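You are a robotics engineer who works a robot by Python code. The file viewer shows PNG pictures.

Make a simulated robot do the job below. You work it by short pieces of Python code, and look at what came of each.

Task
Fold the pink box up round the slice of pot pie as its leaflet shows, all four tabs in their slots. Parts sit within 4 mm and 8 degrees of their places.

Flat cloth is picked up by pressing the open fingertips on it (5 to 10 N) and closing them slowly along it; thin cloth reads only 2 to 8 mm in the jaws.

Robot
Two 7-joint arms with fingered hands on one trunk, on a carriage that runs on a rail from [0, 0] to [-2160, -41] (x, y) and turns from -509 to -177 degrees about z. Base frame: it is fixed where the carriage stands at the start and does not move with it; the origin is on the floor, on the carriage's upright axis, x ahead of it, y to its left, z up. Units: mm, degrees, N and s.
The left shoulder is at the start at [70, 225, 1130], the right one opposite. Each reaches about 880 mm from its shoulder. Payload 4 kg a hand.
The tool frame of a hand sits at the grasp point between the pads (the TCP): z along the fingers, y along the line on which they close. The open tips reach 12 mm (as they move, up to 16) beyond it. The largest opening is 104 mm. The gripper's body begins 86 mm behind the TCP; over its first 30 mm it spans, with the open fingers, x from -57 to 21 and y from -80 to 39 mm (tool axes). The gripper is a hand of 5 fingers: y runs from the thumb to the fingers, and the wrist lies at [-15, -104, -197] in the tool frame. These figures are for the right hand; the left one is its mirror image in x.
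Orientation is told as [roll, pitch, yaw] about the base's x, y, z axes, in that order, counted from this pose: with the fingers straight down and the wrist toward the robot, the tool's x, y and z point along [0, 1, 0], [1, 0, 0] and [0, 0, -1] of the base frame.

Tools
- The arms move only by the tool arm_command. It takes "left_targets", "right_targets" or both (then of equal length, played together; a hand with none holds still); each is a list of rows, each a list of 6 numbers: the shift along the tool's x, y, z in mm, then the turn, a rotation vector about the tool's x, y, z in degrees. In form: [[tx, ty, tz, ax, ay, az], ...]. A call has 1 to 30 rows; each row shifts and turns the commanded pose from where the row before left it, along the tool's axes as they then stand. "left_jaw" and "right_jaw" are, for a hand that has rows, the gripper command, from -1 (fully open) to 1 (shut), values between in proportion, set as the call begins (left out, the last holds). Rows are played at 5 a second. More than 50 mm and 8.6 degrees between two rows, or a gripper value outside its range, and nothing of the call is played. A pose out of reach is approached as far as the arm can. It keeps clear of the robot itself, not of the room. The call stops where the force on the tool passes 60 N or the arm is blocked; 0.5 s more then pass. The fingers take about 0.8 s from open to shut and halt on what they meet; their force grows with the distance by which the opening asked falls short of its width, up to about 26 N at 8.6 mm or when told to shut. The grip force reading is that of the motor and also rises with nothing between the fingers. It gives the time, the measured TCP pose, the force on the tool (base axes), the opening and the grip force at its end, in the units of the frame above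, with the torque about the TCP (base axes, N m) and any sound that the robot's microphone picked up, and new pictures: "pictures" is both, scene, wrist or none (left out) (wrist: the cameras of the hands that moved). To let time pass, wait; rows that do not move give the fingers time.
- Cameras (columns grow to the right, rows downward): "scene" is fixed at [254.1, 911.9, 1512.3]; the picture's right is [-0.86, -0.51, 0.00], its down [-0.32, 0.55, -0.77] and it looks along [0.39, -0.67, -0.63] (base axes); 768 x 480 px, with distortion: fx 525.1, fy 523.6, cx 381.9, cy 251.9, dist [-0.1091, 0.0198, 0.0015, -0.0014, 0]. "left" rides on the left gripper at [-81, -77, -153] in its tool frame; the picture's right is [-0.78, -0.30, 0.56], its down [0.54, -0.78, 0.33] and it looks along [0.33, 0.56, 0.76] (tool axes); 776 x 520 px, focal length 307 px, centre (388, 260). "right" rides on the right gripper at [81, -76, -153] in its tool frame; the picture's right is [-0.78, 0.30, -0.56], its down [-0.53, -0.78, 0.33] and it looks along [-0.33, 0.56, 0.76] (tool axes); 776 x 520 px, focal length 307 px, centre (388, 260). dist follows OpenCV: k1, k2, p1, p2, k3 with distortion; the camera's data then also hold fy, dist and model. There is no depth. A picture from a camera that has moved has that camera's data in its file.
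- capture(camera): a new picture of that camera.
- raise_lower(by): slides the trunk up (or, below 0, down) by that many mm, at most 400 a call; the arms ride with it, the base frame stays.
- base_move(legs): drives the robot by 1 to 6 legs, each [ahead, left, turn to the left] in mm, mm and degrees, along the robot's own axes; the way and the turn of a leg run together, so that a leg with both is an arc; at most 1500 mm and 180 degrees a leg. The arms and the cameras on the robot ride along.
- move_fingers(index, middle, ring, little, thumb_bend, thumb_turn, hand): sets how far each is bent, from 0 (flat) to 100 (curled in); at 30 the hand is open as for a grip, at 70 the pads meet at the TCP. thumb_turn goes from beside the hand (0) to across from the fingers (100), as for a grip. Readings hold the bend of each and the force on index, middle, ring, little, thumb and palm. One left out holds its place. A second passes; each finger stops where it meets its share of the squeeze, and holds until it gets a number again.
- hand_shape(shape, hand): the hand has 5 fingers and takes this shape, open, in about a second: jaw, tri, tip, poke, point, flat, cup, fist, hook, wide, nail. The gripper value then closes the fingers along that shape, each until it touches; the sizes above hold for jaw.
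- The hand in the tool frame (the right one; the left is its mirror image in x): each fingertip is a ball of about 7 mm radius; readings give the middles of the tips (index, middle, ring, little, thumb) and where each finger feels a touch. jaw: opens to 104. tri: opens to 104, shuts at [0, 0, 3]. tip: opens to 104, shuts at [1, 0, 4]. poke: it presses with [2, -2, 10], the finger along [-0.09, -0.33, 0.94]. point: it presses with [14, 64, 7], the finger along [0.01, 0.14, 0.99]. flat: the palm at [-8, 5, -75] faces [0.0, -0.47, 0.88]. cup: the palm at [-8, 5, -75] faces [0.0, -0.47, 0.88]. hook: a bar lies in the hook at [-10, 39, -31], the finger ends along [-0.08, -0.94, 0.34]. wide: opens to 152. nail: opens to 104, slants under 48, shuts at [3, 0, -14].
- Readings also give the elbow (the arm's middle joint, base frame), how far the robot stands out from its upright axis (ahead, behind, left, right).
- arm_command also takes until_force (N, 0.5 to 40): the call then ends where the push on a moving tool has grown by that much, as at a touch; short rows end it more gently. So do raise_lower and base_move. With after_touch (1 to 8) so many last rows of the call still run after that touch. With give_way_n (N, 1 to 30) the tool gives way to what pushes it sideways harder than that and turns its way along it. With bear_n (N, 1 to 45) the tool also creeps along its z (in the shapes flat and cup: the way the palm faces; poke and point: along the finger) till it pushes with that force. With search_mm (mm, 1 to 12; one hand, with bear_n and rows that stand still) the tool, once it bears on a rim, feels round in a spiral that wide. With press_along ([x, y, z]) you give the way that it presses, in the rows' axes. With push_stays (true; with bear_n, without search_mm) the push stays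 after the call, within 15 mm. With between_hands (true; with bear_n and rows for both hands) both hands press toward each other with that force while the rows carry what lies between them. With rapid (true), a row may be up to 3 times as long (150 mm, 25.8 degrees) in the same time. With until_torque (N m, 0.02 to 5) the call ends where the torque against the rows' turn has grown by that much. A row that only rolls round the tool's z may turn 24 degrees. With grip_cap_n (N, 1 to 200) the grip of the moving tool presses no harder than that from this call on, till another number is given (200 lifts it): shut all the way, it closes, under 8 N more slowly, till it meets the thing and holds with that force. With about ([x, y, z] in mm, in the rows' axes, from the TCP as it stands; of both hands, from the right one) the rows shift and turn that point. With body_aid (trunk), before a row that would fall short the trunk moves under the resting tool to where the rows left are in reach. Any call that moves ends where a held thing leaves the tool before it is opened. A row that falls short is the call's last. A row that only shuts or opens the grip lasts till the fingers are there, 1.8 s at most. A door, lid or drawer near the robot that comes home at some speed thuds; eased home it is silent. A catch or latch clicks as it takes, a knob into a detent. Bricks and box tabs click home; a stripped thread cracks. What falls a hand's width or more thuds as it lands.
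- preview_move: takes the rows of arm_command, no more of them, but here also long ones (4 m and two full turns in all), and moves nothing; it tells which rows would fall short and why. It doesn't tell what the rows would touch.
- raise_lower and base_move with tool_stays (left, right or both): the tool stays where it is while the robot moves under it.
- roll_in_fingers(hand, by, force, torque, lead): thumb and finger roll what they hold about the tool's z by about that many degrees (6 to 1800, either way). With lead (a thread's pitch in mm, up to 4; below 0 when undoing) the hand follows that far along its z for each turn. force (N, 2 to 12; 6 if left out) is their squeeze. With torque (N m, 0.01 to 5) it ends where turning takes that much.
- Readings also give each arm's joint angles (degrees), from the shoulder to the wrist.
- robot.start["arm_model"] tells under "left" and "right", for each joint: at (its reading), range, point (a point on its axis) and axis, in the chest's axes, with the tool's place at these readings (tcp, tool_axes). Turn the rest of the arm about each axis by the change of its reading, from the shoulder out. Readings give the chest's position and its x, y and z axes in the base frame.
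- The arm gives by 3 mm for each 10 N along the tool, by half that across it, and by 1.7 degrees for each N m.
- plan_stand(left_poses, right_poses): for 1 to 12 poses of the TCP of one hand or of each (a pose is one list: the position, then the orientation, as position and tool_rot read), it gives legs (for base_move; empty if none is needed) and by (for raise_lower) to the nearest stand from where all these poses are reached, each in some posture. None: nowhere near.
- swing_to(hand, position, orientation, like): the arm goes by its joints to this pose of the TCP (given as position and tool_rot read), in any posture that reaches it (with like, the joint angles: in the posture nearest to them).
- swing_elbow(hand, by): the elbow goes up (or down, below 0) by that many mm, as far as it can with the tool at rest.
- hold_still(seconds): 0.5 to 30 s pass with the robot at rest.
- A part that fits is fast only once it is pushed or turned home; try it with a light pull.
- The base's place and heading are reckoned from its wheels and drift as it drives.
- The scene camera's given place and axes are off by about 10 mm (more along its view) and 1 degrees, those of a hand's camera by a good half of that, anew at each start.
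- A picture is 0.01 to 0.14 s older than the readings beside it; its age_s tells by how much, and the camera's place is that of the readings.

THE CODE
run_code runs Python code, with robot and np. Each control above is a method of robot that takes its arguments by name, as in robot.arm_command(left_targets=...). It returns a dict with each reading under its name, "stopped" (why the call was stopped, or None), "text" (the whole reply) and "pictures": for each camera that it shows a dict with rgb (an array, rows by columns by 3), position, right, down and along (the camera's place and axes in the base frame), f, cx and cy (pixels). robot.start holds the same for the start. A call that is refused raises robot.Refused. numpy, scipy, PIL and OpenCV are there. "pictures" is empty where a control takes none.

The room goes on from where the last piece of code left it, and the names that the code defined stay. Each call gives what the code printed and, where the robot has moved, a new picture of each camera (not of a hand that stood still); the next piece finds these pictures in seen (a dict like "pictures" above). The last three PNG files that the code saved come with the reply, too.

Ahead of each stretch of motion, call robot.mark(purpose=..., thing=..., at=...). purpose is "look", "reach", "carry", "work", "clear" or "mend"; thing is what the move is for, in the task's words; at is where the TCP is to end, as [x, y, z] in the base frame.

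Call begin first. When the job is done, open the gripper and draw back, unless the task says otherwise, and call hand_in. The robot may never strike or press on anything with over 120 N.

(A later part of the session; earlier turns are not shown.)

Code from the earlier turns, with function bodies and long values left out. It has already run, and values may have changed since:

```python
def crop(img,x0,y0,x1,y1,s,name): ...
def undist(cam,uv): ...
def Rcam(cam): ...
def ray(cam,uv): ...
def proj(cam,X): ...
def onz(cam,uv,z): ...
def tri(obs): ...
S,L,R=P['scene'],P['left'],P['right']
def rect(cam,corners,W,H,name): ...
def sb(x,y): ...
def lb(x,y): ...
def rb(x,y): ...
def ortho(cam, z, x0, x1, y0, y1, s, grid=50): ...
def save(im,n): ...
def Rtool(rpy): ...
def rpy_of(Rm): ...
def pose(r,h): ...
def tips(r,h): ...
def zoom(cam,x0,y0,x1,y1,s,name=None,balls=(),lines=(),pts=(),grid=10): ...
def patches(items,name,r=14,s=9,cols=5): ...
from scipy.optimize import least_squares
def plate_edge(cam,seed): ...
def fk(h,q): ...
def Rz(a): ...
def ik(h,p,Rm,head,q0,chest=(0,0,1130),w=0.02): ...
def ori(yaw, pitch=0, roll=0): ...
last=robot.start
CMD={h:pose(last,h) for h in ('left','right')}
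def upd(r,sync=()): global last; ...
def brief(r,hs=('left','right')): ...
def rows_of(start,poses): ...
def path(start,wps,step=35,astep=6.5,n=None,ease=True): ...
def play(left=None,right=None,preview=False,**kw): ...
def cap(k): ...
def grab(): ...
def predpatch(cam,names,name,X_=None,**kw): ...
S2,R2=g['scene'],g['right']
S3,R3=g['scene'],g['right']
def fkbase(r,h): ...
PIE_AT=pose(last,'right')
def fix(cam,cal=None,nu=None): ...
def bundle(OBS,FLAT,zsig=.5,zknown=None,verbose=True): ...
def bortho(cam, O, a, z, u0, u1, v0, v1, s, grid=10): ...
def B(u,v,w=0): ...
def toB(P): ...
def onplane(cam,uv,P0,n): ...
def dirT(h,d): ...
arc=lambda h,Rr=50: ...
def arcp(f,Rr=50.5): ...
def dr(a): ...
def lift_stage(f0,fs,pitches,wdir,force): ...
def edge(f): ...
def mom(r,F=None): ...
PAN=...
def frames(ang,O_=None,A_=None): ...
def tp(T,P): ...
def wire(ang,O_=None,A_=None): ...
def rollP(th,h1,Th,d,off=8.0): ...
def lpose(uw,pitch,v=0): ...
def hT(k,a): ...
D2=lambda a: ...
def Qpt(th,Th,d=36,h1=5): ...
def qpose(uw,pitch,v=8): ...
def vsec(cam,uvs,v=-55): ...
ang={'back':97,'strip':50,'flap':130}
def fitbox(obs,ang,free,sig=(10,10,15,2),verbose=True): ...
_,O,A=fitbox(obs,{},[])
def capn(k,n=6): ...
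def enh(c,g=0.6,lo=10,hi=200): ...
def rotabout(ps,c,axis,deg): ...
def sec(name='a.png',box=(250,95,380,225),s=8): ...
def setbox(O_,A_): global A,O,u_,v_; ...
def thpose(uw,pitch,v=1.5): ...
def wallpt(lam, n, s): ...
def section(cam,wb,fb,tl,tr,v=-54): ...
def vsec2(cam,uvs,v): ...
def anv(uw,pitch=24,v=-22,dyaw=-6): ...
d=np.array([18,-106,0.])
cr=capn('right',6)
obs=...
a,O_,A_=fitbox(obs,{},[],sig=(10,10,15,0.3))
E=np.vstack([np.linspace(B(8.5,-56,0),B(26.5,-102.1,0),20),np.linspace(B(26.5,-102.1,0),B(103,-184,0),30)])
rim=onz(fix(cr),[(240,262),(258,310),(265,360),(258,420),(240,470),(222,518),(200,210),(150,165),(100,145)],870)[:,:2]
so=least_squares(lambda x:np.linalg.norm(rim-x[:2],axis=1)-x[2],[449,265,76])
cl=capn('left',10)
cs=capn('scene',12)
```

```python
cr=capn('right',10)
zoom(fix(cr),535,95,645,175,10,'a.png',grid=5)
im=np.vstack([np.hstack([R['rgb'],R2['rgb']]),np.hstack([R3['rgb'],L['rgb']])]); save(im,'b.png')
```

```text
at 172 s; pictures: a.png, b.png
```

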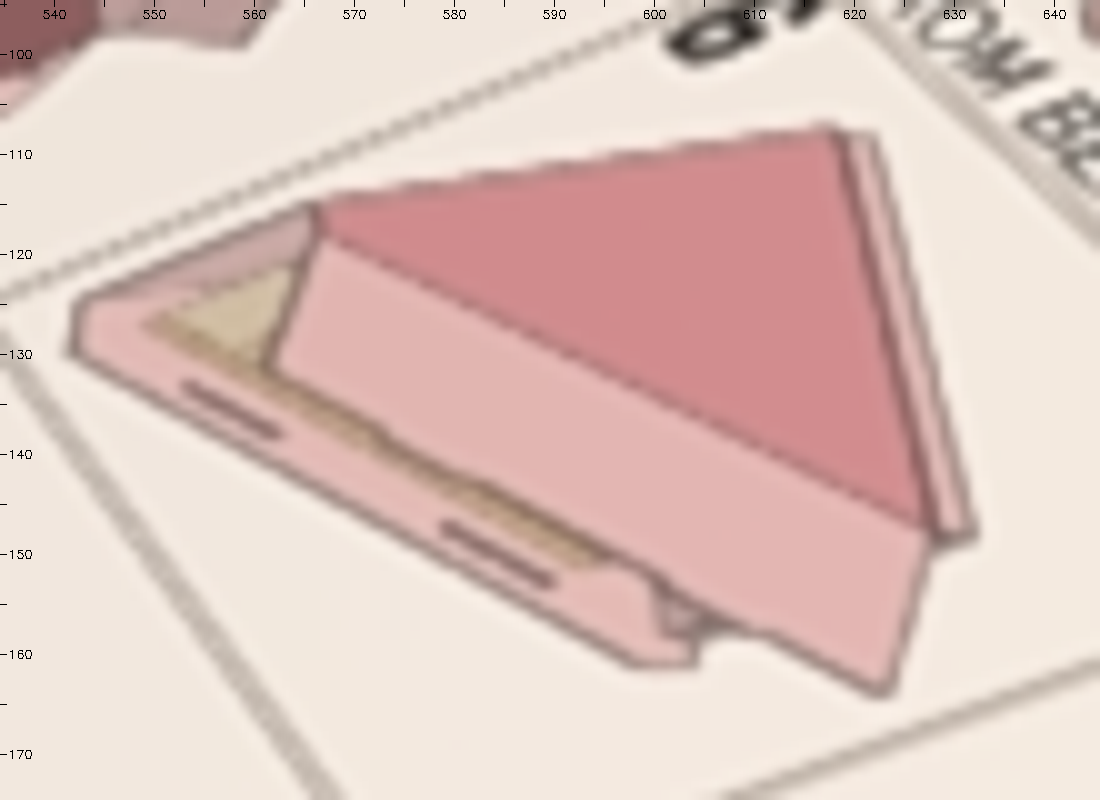

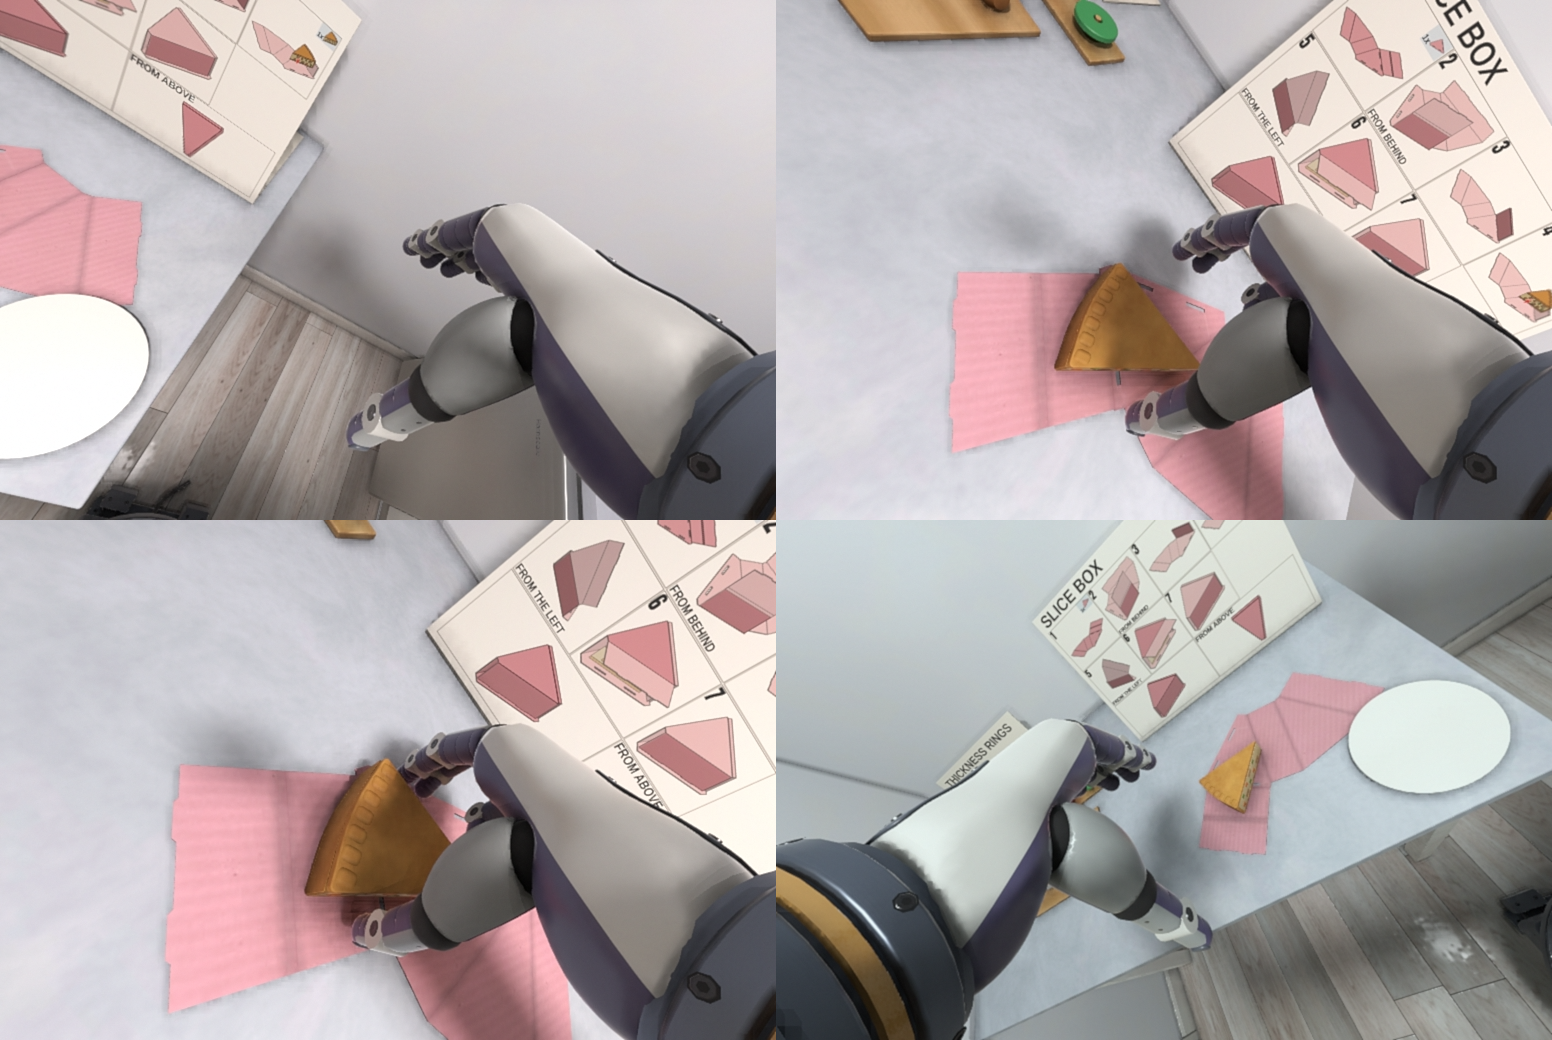

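```python
zoom(fix(cr),538,112,578,144,25,'a.png',grid=2)
zoom(fix(cr),572,136,612,168,25,'b.png',grid=2)
X=np.array([(137.5,-6,0),(141,12.5,-1),(11.5,63.5,-1),(-0.5,59.5,-1),(112.5,15.8,0),(89.5,24.5,0),(52.5,39,0),(29.5,48,0),
   (8.2,-56.8,49.5),(137.8,-6.3,49.5),(137.8,5.5,49.5),(8.2,56,49.5),(-0.9,-53.5,49.5),(-0.9,53.5,49.5)],float)
U=np.array([(542.3,124.7),(541.3,130.3),(598,161.3),(604.3,161.3),(552.7,133),(563,138.5),(578.7,147),(590.3,153.2),(618,107.3),(566,114.7),(567,118),(627.5,147.7),(622,108),(632,148)])
def fitP(X,U):
    Xc=(X-X.mean(0))/100; Uc=U-U.mean(0)
    Aa=np.linalg.lstsq(np.c_[Xc,np.ones(len(X))],Uc,rcond=None)[0].T
    def pr(x,Xq):
        q=(np.atleast_2d(Xq)-X.mean(0))/100
        return (q@x[:8].reshape(2,4)[:,:3].T+x[:8].reshape(2,4)[:,3])/(1+q@x[8:])[:,None]+U.mean(0)
    so=least_squares(lambda x:np.r_[(pr(x,X)-U).ravel(),x[8:]/0.5],np.r_[Aa.ravel(),0,0,0])
    return (lambda Xq:pr(so.x,Xq)),so.fun[:-3].reshape(-1,2)
prj,res=fitP(X,U); print(res.round(1).tolist())
for nm,uv in {'apex':(548.7,126.7),'corner':(593.5,151.3),'mid':(571,139.5)}.items():
    print(nm,least_squares(lambda x:prj([x[0],x[1],0])[0]-uv,[50,0]).x.round(1))
```

```text
[[0.1, -0.5], [0.1, -0.1], [0.7, 0.0], [-0.3, -0.1], [0.2, 0.5], [-0.5, 0.0], [0.2, 0.3], [-0.6, -0.1], [-0.2, -0.5], [0.2, -0.2], [-0.2, 0.3], [0.1, 0.1], [0.3, 0.6], [-0.1, -0.2]]
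apex [121.3  -2.2]
corner [20.1 40.6]
mid [68.7 21.8]
at 172 s; pictures: a.png, b.png
```

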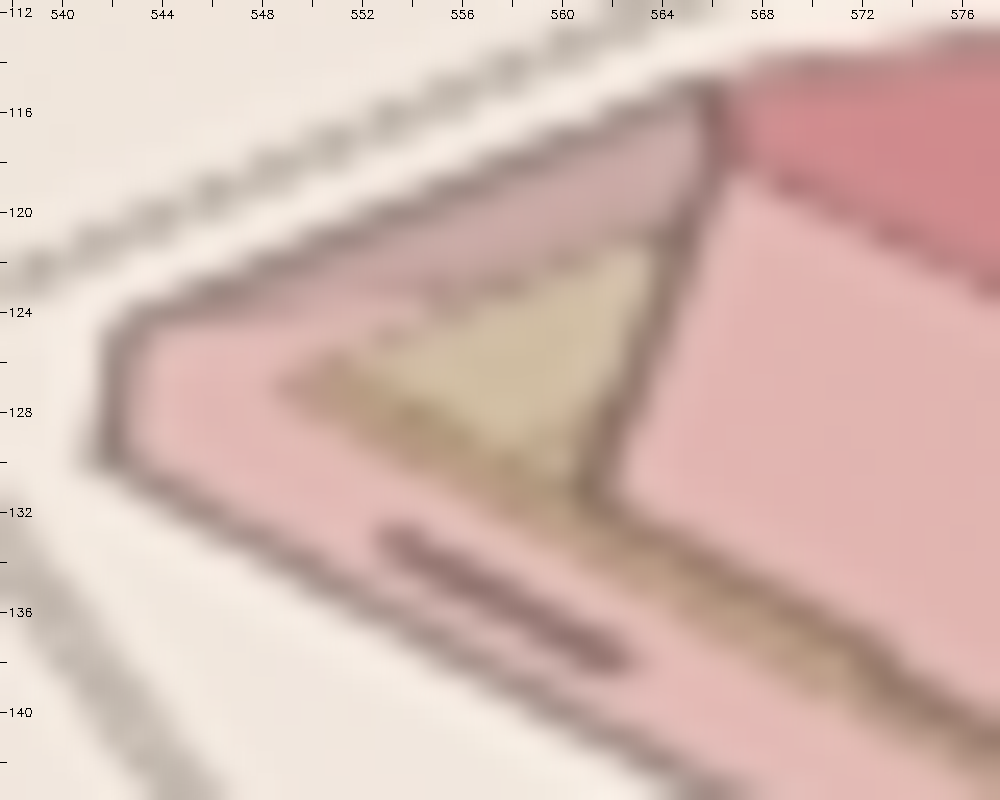

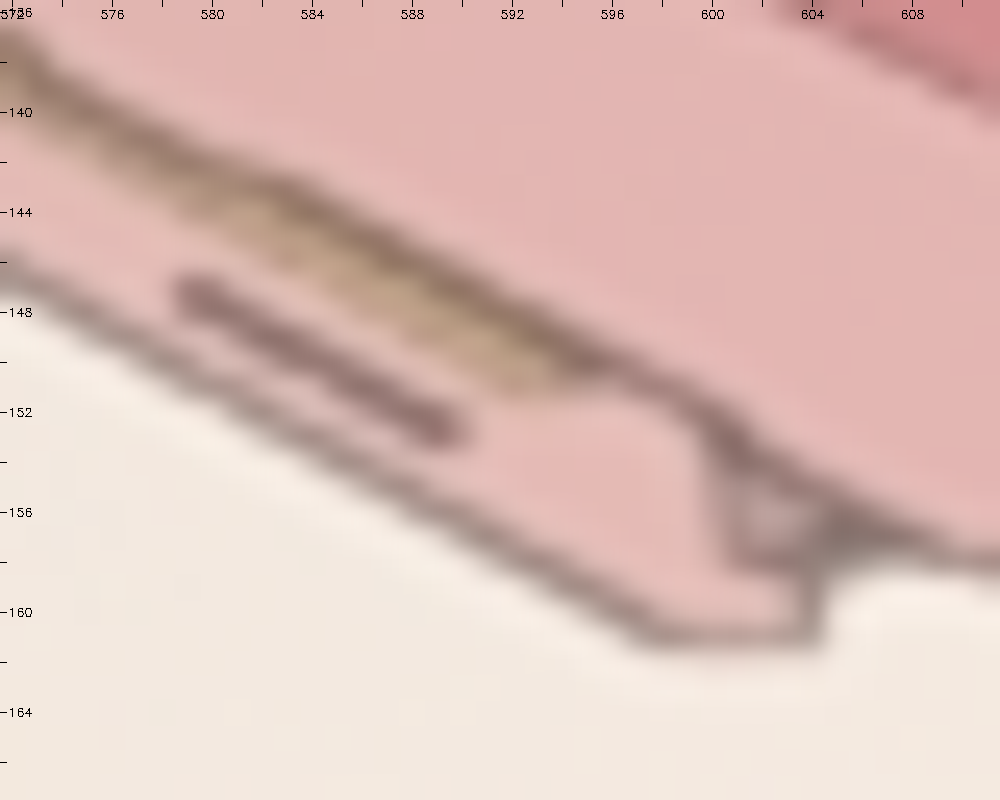

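```python
zoom(fix(cs),455,255,530,330,13,'a.png',grid=5)
zoom(fix(cr),0,60,130,420,3,'b.png',grid=10)
cl=capn('left',6); zoom(fix(cl),510,0,776,130,4,'c.png',grid=10)
print(PIE_AT)
```

```text
(array([447. , 266.7, 895.6]), array([[-0.4725765 ,  0.88128198,  0.00367827],
       [ 0.8812741 ,  0.47253925,  0.00791343],
       [ 0.00523584,  0.00698126, -0.99996192]]))
at 172 s; pictures: a.png, b.png, c.png
```

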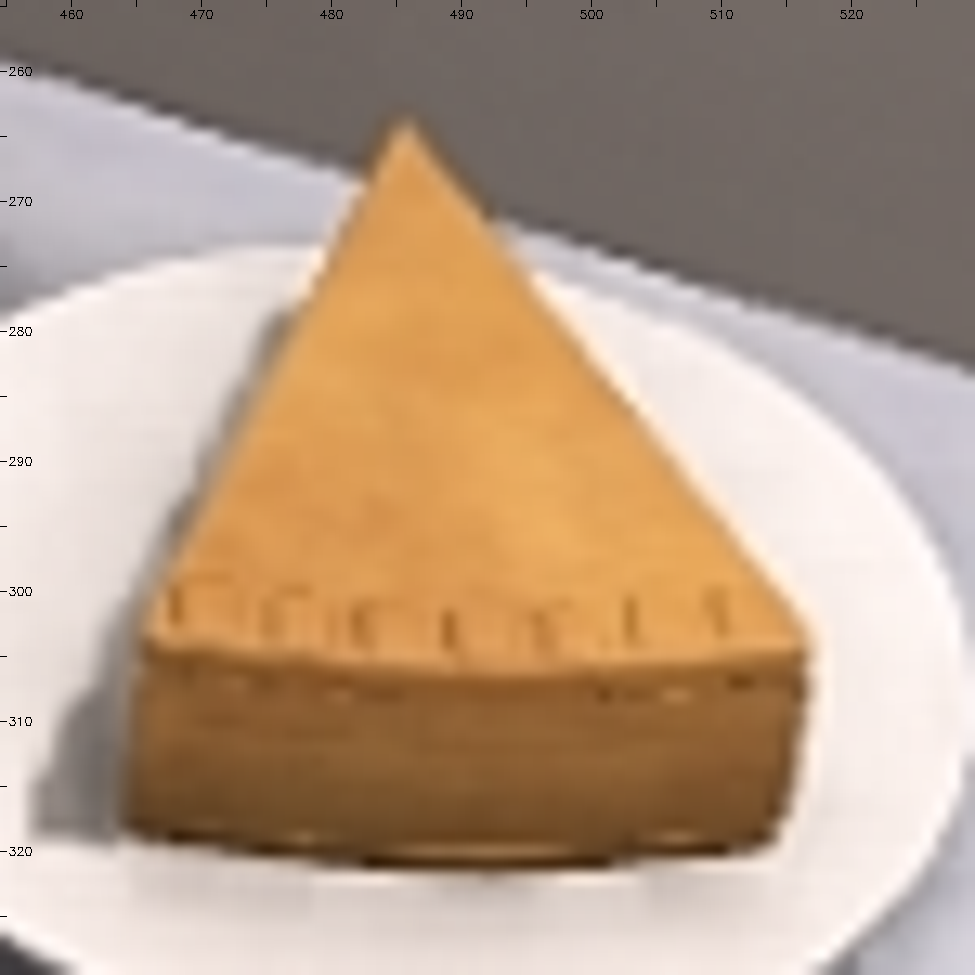

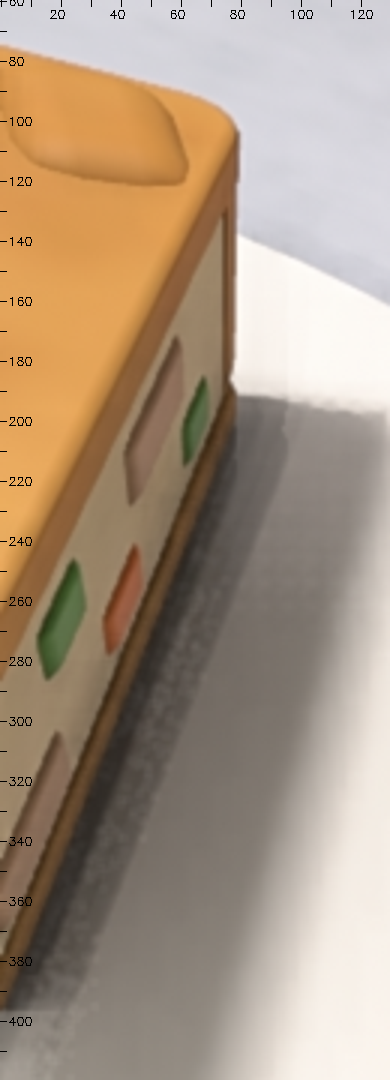

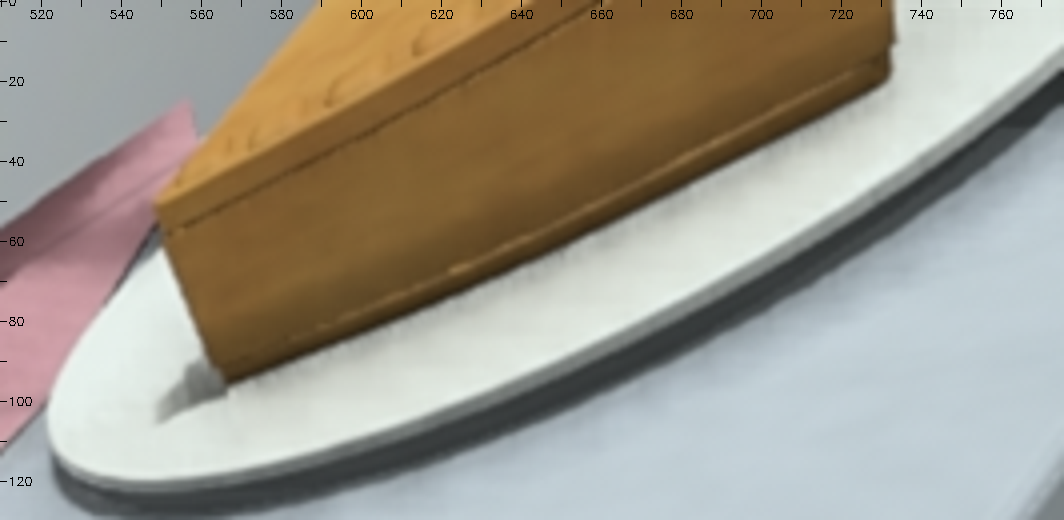

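```python
Fs,Fr,Fl=fix(cs),fix(cr),fix(cl)
cT=tri([(Fs,(465.3,304)),(Fr,(79,102)),(Fl,(548.5,50.5))]); print('top corner R',cT)
cB=tri([(Fs,(464,319)),(Fr,(78,199)),(Fl,(566,95.5))]); print('bottom corner R',cB)
cB2=tri([(Fs,(514.5,319.5)),(Fl,(732,19))]); print('bottom corner L',cB2)
zt=(cT[0] if isinstance(cT,tuple) else cT)[2]
P3=onz(Fs,[(485.7,263),(465.2,303.7),(517,304)],zt); print(P3.round(1))
mid=(P3[1]+P3[2])/2; ax=P3[0]-mid; print(np.degrees(np.arctan2(ax[1],ax[0])),np.linalg.norm(ax),np.linalg.norm(P3[1]-P3[2]))
ax/=np.linalg.norm(ax); print('grip pt',P3[0]-69*ax, mid+32.6*ax)
```

```text
top corner R (array([465.63257617, 317.21327611, 903.54275342]), [[-0.4, -0.7], [-7.1, -3.1], [-0.3, 1.9]])
bottom corner R (array([465.97131821, 316.584603  , 867.55154692]), [[-0.6, -0.6], [-5.0, -1.5], [0.4, 1.2]])
bottom corner L (array([389.2688247 , 281.32413981, 870.15896818]), [[-0.3, 0.1], [1.4, -1.0]])
[[474.2 204.9 903.5]
 [464.8 317.8 903.5]
 [390.  278.3 903.5]]
-63.32916118577119 104.23577427352906 84.57214552358474
grip pt [443.23747481 266.5415542  903.54275342] [442.05436996 268.89688198 903.54275342]
at 172 s; pictures: none, as the robot has not moved
```

```python
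pg=np.array([445.5,267,895.6]); Rg=ori(27.5)
robot.mark(purpose='reach',thing='slice of pot pie',at=pg.round().tolist())
pR,RR=CMD['right']
ps=path(CMD['right'],[(pR+[-8,-3,55],ori(65,13)),(np.array([520,275,945.]),ori(46,6)),(pg+[0,0,42],Rg)],step=32,astep=6.5); print(len(ps))
r=play(right=ps); brief(r,('right',))
r=upd(robot.hand_shape(shape='tri',hand='right')); brief(r,('right',))
cr=capn('right',4); T=tips(last,'right'); print([t.round(1) for t in T], pose(last,'right')[0]-CMD['right'][0])
zoom(fix(cr),200,130,560,500,2.6,'a.png',grid=20,balls=[(T[0],7),(T[1],7),(T[4],7)],pts=[cT[0],P3[0],P3[2]]);
```

```text
10
t 174.9 stopped: None
right [448.3, 269.5, 934.4] [-0.7, 0.7, 27.4] F [-0.1, -0.2, 0.3] w 0.0 ff [0.0, 0.0, 0.1, 0.0, 0.0, 0.0] q [97.4, 26.3, -96.6, 113.9, -121.4, 89.0, -82.7]
  | right joints allow a turn about the tool's z of: [290.0, -60.0]
t 175.8 stopped: None
right [448.5, 269.8, 934.5] [-0.7, 0.7, 27.5] F [0.6, 0.1, -0.2] w 95.8 ff [0.0, 0.0, 0.0, 0.1, 0.1, 0.1] q [97.4, 26.3, -96.6, 113.8, -121.4, 88.9, -82.9]
[array([495.5, 304.6, 930.9]), array([498.2, 286.4, 929.4]), array([453.6, 246.6, 991.8]), array([458. , 234.8, 997.9]), array([400. , 245.4, 932.5])] [ 3.   2.8 -3.1]
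at 178 s; pictures: scene, right, a.png
```

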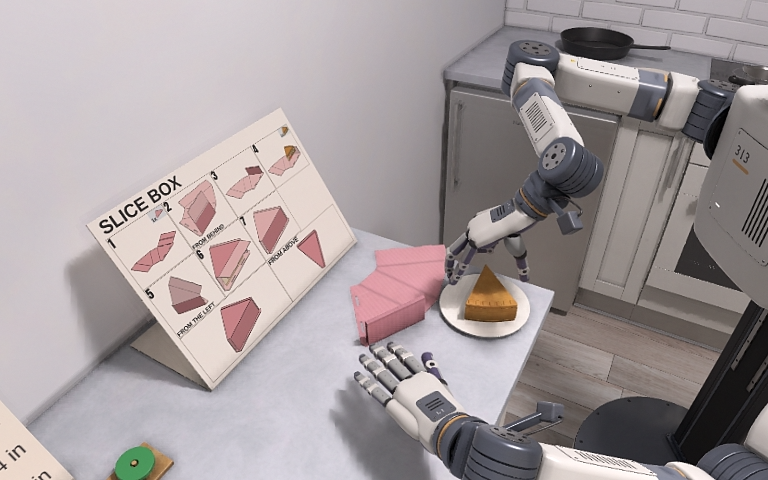

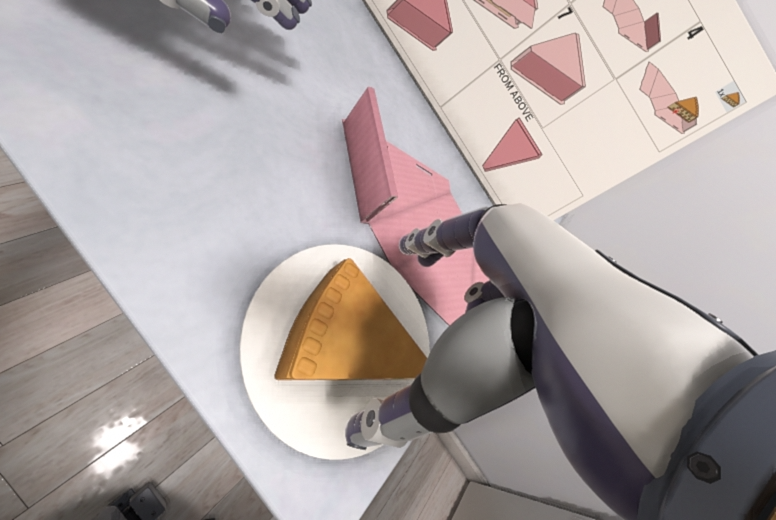

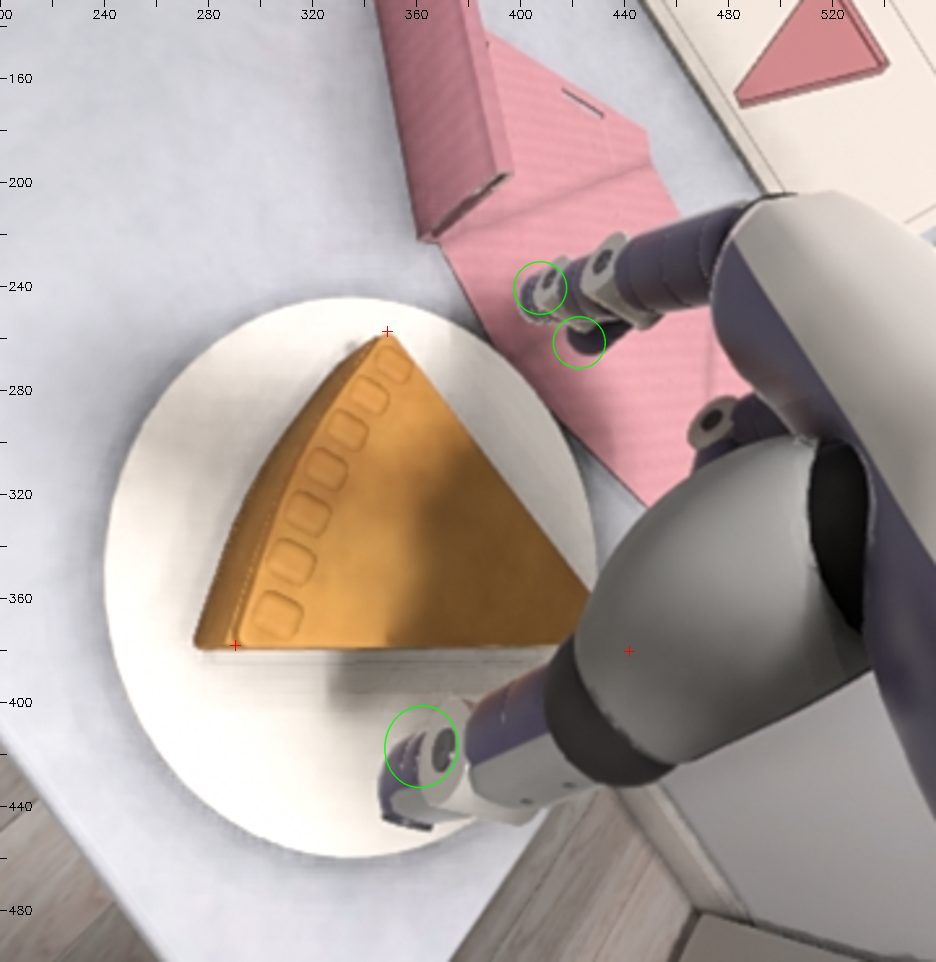

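```python
CMD['right']=pose(last,'right')
pg=np.array([444,267,895.3]); Rg=ori(27)
r=play(right=path(CMD['right'],[(pg+[0.5,0.3,20],Rg),(pg,Rg)],n=5),right_jaw=-0.55); brief(r,('right',))
r=play(right=[CMD['right']]*10,right_jaw=1,grip_cap_n=6); brief(r,('right',)); print(r['right_grip_force'],r['right_fingertips'])
cr=capn('right',4)
zoom(fix(cr),200,160,560,500,2.8,'a.png',grid=20);
```

```text
t 181.4 stopped: None
right [444.0, 264.0, 896.0] [-0.1, 0.2, 26.9] F [0.3, -1.0, -0.6] w 81.4 ff [0.0, 0.1, 0.0, 0.1, 0.0, 0.0] q [93.8, 26.3, -99.7, 115.4, -126.8, 87.6, -78.8]
  | right joints allow a turn about the tool's z of: [280.0, -70.0]
t 184.8 stopped: None
right [444.1, 264.0, 896.0] [-0.1, 0.2, 26.9] F [1.2, -0.1, 0.0] w 50.4 ff [2.7, 2.3, 0.1, 0.1, 4.7, 0.0] q [93.8, 26.3, -99.7, 115.4, -126.8, 87.6, -78.8]
  | left_mean force: [0.05, -0.04, -0.02]
  | right_mean force: [0.26, 0.03, -0.11]
  | right_touch: [[11.2, 29.7, 4.1], [-6.4, 22.7, 3.2], -, -, [1.8, -27.5, 2.4]]
  | right joints allow a turn about the tool's z of: [280.0, -70.0]
6.2 [[8.6, 35.4, 3.7], [-8.7, 28.0, 2.1], [-25.4, -5.5, -65.1], [-37.0, -6.4, -69.9], [0.0, -33.7, 3.2]]
at 185 s; pictures: scene, right, a.png
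```

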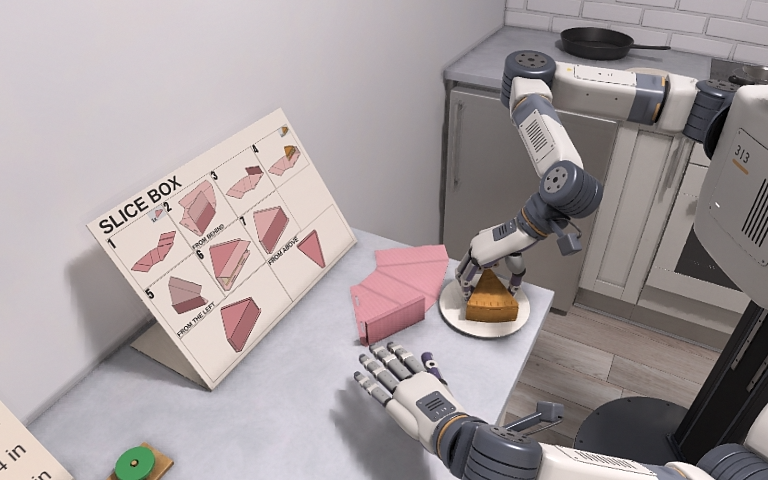

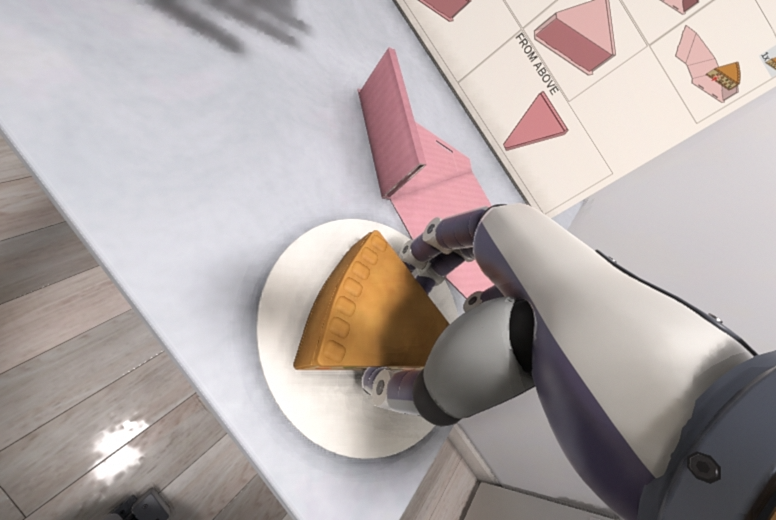

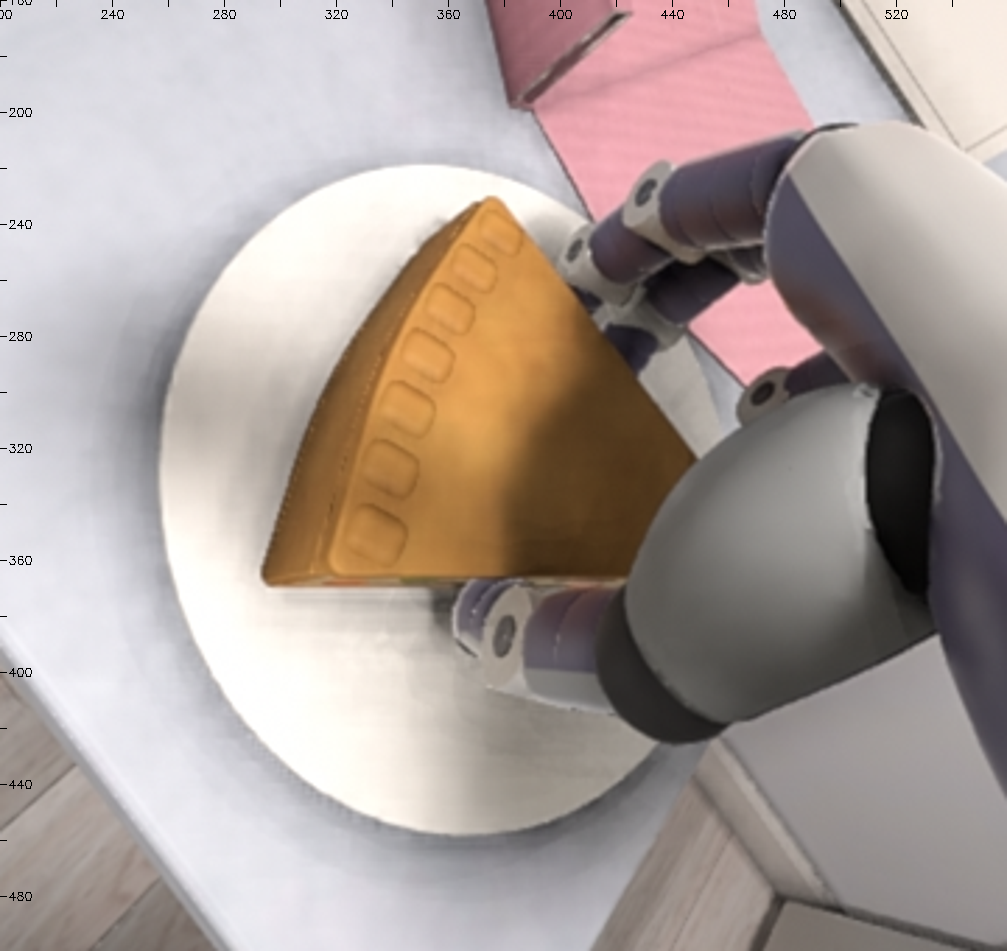

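```python
pR,RR=pose(last,'right')
C=onz(fix(cr),[(375.5,230),(315.5,366),(448,323),(424,366)],903.5); Ct=(C-pR)@RR; print(Ct.round(1))
def isect(a,b,c,d):
    t=np.linalg.solve(np.c_[(b-a)[:2],-(d-c)[:2]],(c-a)[:2])[0]; return a+t*(b-a)
print('apex in tool',isect(Ct[0],Ct[2],Ct[1],Ct[3]).round(1),((np.r_[P3[0]]-pR)@RR).round(1))
hov=B(63,0,27.5+24); Rp=ori(A+90)
robot.mark(purpose='carry',thing='slice of pot pie',at=B(57,0,27.5).round().tolist())
CMD['right']=(pR,RR)
ps=path(CMD['right'],[(pR+[4,0,35],ori(28)),(np.array([530,305,952.]),ori(46)),(hov+[-2,-8,28],ori(A+87)),(hov,Rp)],step=24,astep=5); print(len(ps))
play(right=ps,preview=True)
```

```text
[[ 39.9  38.5  -7.7]
 [ 39.9 -45.6  -7.4]
 [-28.2  11.5  -7.5]
 [-18.1 -20.6  -7.4]]
apex in tool [-61.7  -1.7  -7.4] [-66.4   0.1  -7.4]
13
every row is in reach
right fingertips at the last pose, as now bent (base frame): [[618.0, 404.0, 908.0], [631.0, 390.0, 909.0], [630.0, 353.0, 976.0], [640.0, 347.0, 981.0], [595.0, 338.0, 908.0]]
at 185 s; pictures: scene
```

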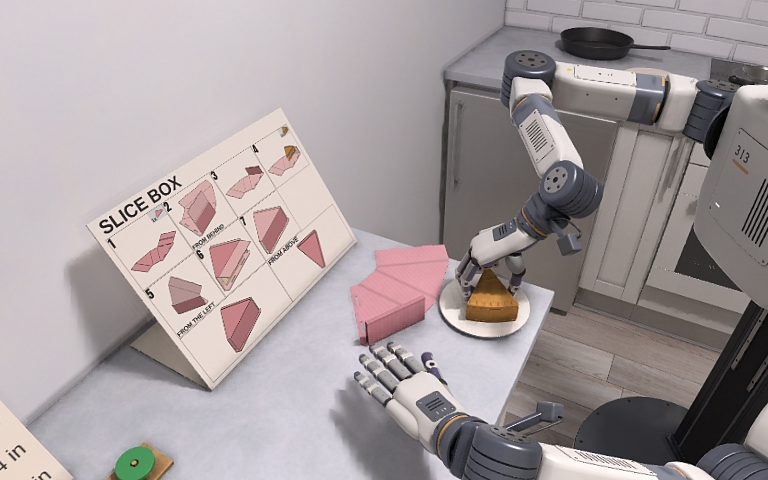

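```python
hov=B(66,2.5,27.5+22)
ps=path(CMD['right'],[(pR+[4,0,35],ori(28)),(np.array([530,305,952.]),ori(46)),(hov+[-2,-8,30],ori(A+87)),(hov,Rp)],step=24,astep=5)
r=play(right=ps); brief(r,('right',)); print(toB(pose(r,'right')[0]))
cr=capn('right',6); cs=capn('scene',4)
zoom(fix(cr),200,130,560,470,2.8,'a.png',grid=20,lines=wire({'back':90,'strip':90,'flap':90}));
zoom(fix(cs),335,235,455,355,8,'b.png',grid=5);
```

```text
t 188.0 stopped: None
right [612.6, 370.6, 910.0] [-0.3, -0.4, 63.2] F [-0.1, -0.5, -1.4] w 50.3 ff [2.4, 2.0, 0.1, 0.1, 4.4, 0.0] q [89.6, 22.4, -92.4, 68.9, -104.0, 52.5, -156.1]
  | right_touch: [[10.7, 30.3, 3.6], [-7.4, 22.3, 2.8], -, -, [2.2, -27.4, 3.4]]
  | right joints allow a turn about the tool's z of: [100.0, 0.0]
[63.88037431  3.19613857 49.73374784]
at 188 s; pictures: scene, right, a.png, b.png
```

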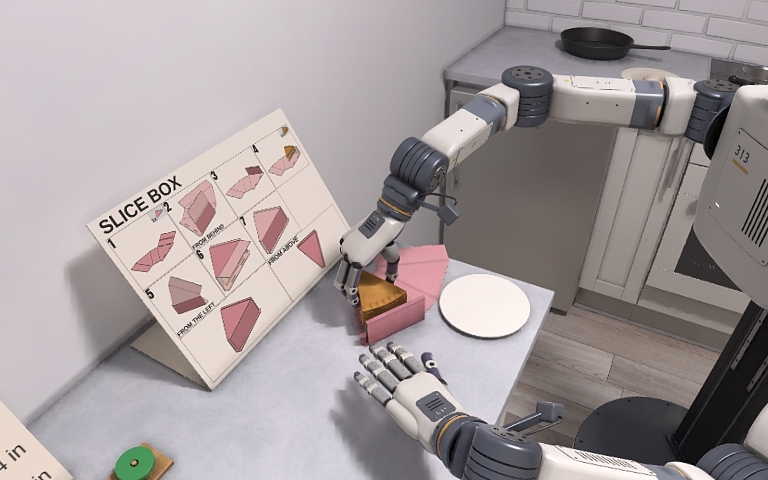

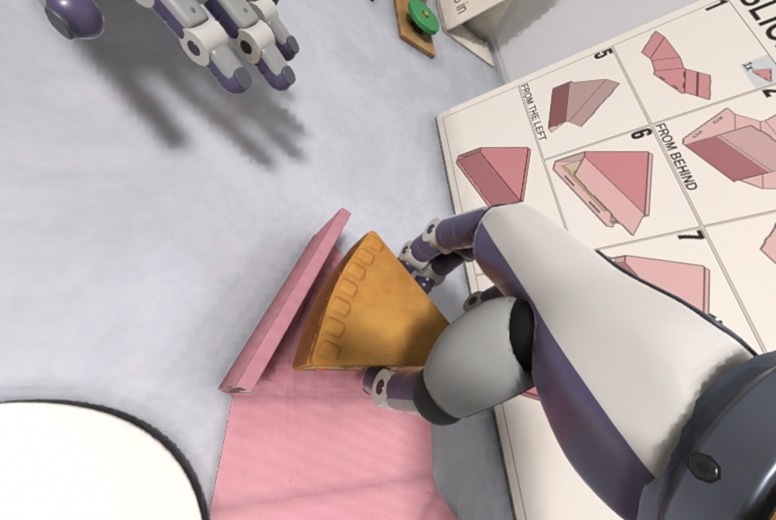

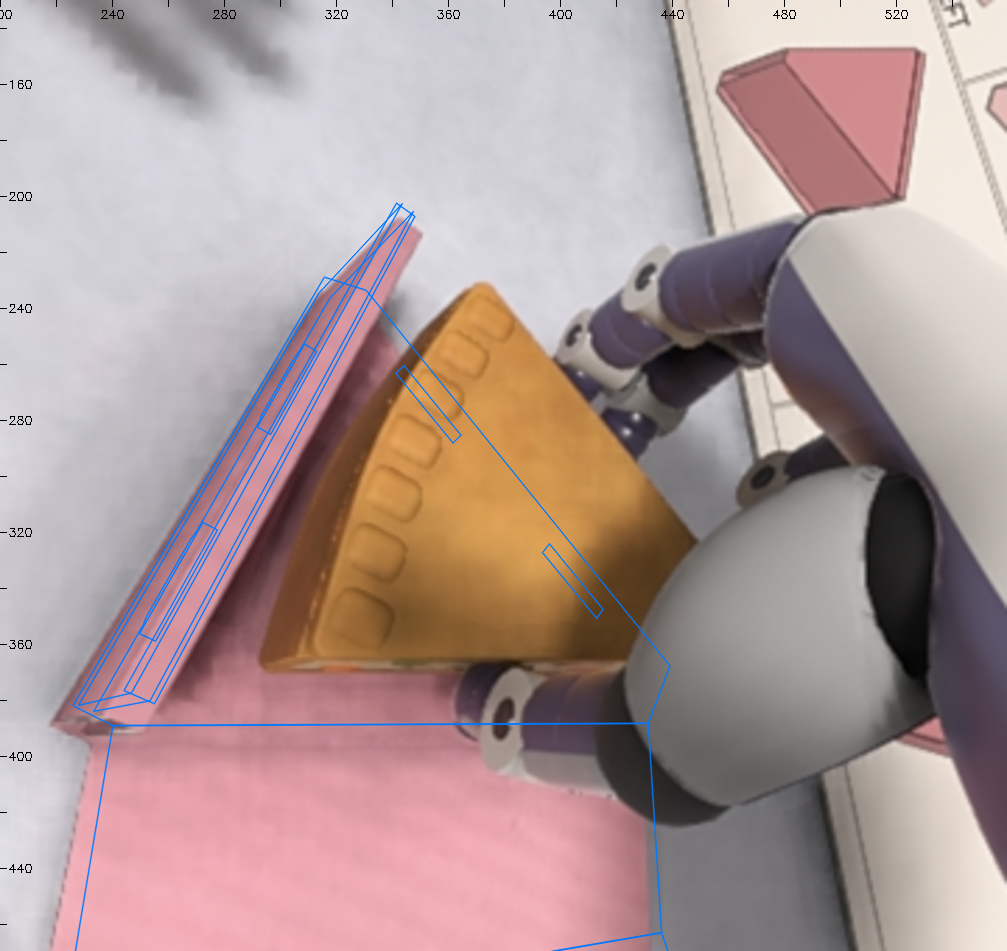

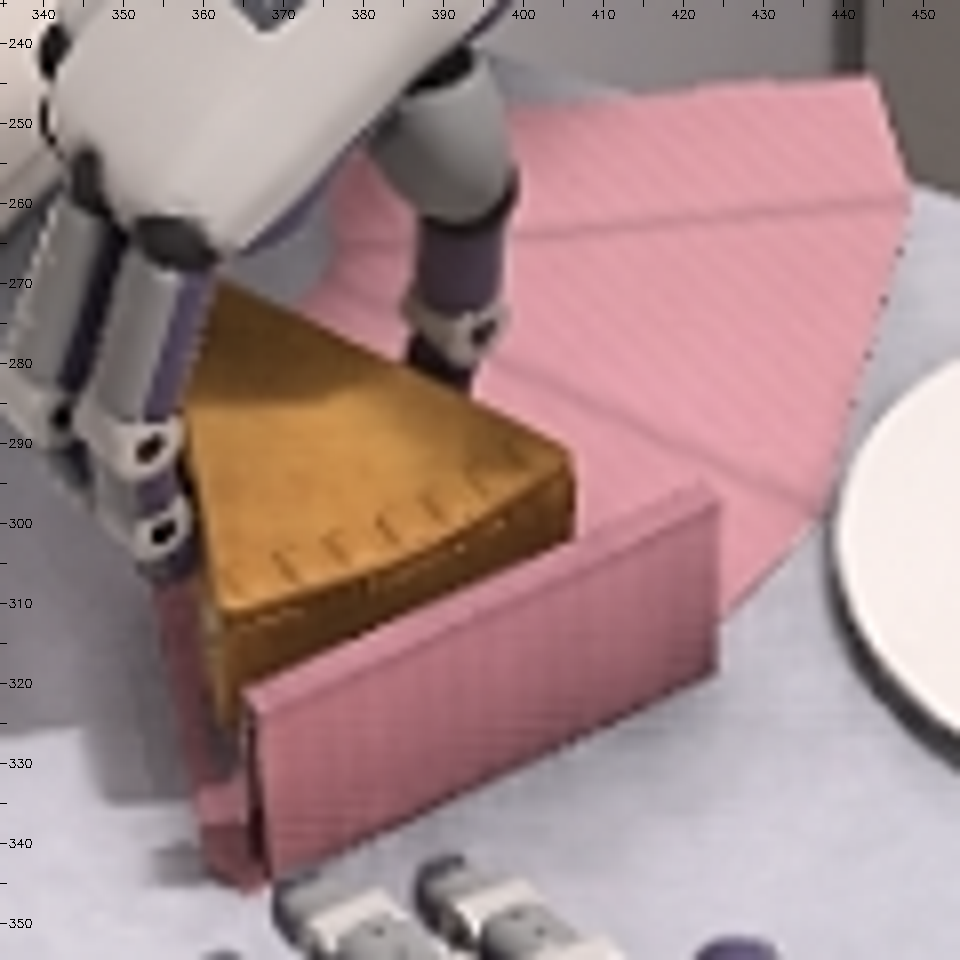

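```python
print(O,A,ang if 'ang' in globals() else None)
print(PAN)
cs=capn('scene',6); cr=capn('right',4); cl=capn('left',4)
zoom(cs,330,200,500,370,5,'s.png')
save(enh(cr,1.0),'r.png') if False else None
from PIL import Image
Image.fromarray(np.clip(cr['rgb'],0,255).astype('uint8')).resize((1552,1040),Image.BICUBIC).save('r.png')
Image.fromarray(np.clip(cl['rgb'],0,255).astype('uint8')).resize((1552,1040),Image.BICUBIC).save('l.png')
```

```text
[553.96302389 396.14647836 860.26625216] -26.405701988119638 {'back': 97, 'strip': 50, 'flap': 130}
{'back': [(0, -55), (-49.5, -55), (-49.5, 55), (0, 55)], 'strip': [(-49.5, -55), (-54.5, -55), (-54.5, 55), (-49.5, 55)], 'flap': [(-54.5, -55), (-103.3, -55), (-103.3, -37), (-105.3, -35), (-105.3, -17), (-103.3, -15), (-103.3, 15), (-105.3, 17), (-105.3, 35), (-103.3, 37), (-103.3, 55), (-54.5, 55)], 'wallL': [(8.5, -56), (26.5, -102.1), (155.5, -51.6), (137.5, -5.5)], 'lid': [(26.5, -102.1), (103, -184), (163, -59.5), (155.5, -51.6)], 'wallR': [(103, -184), (147.3, -205.5), (207, -80.5), (163, -59.5)]}
at 188 s; pictures: s.png, r.png, l.png
```

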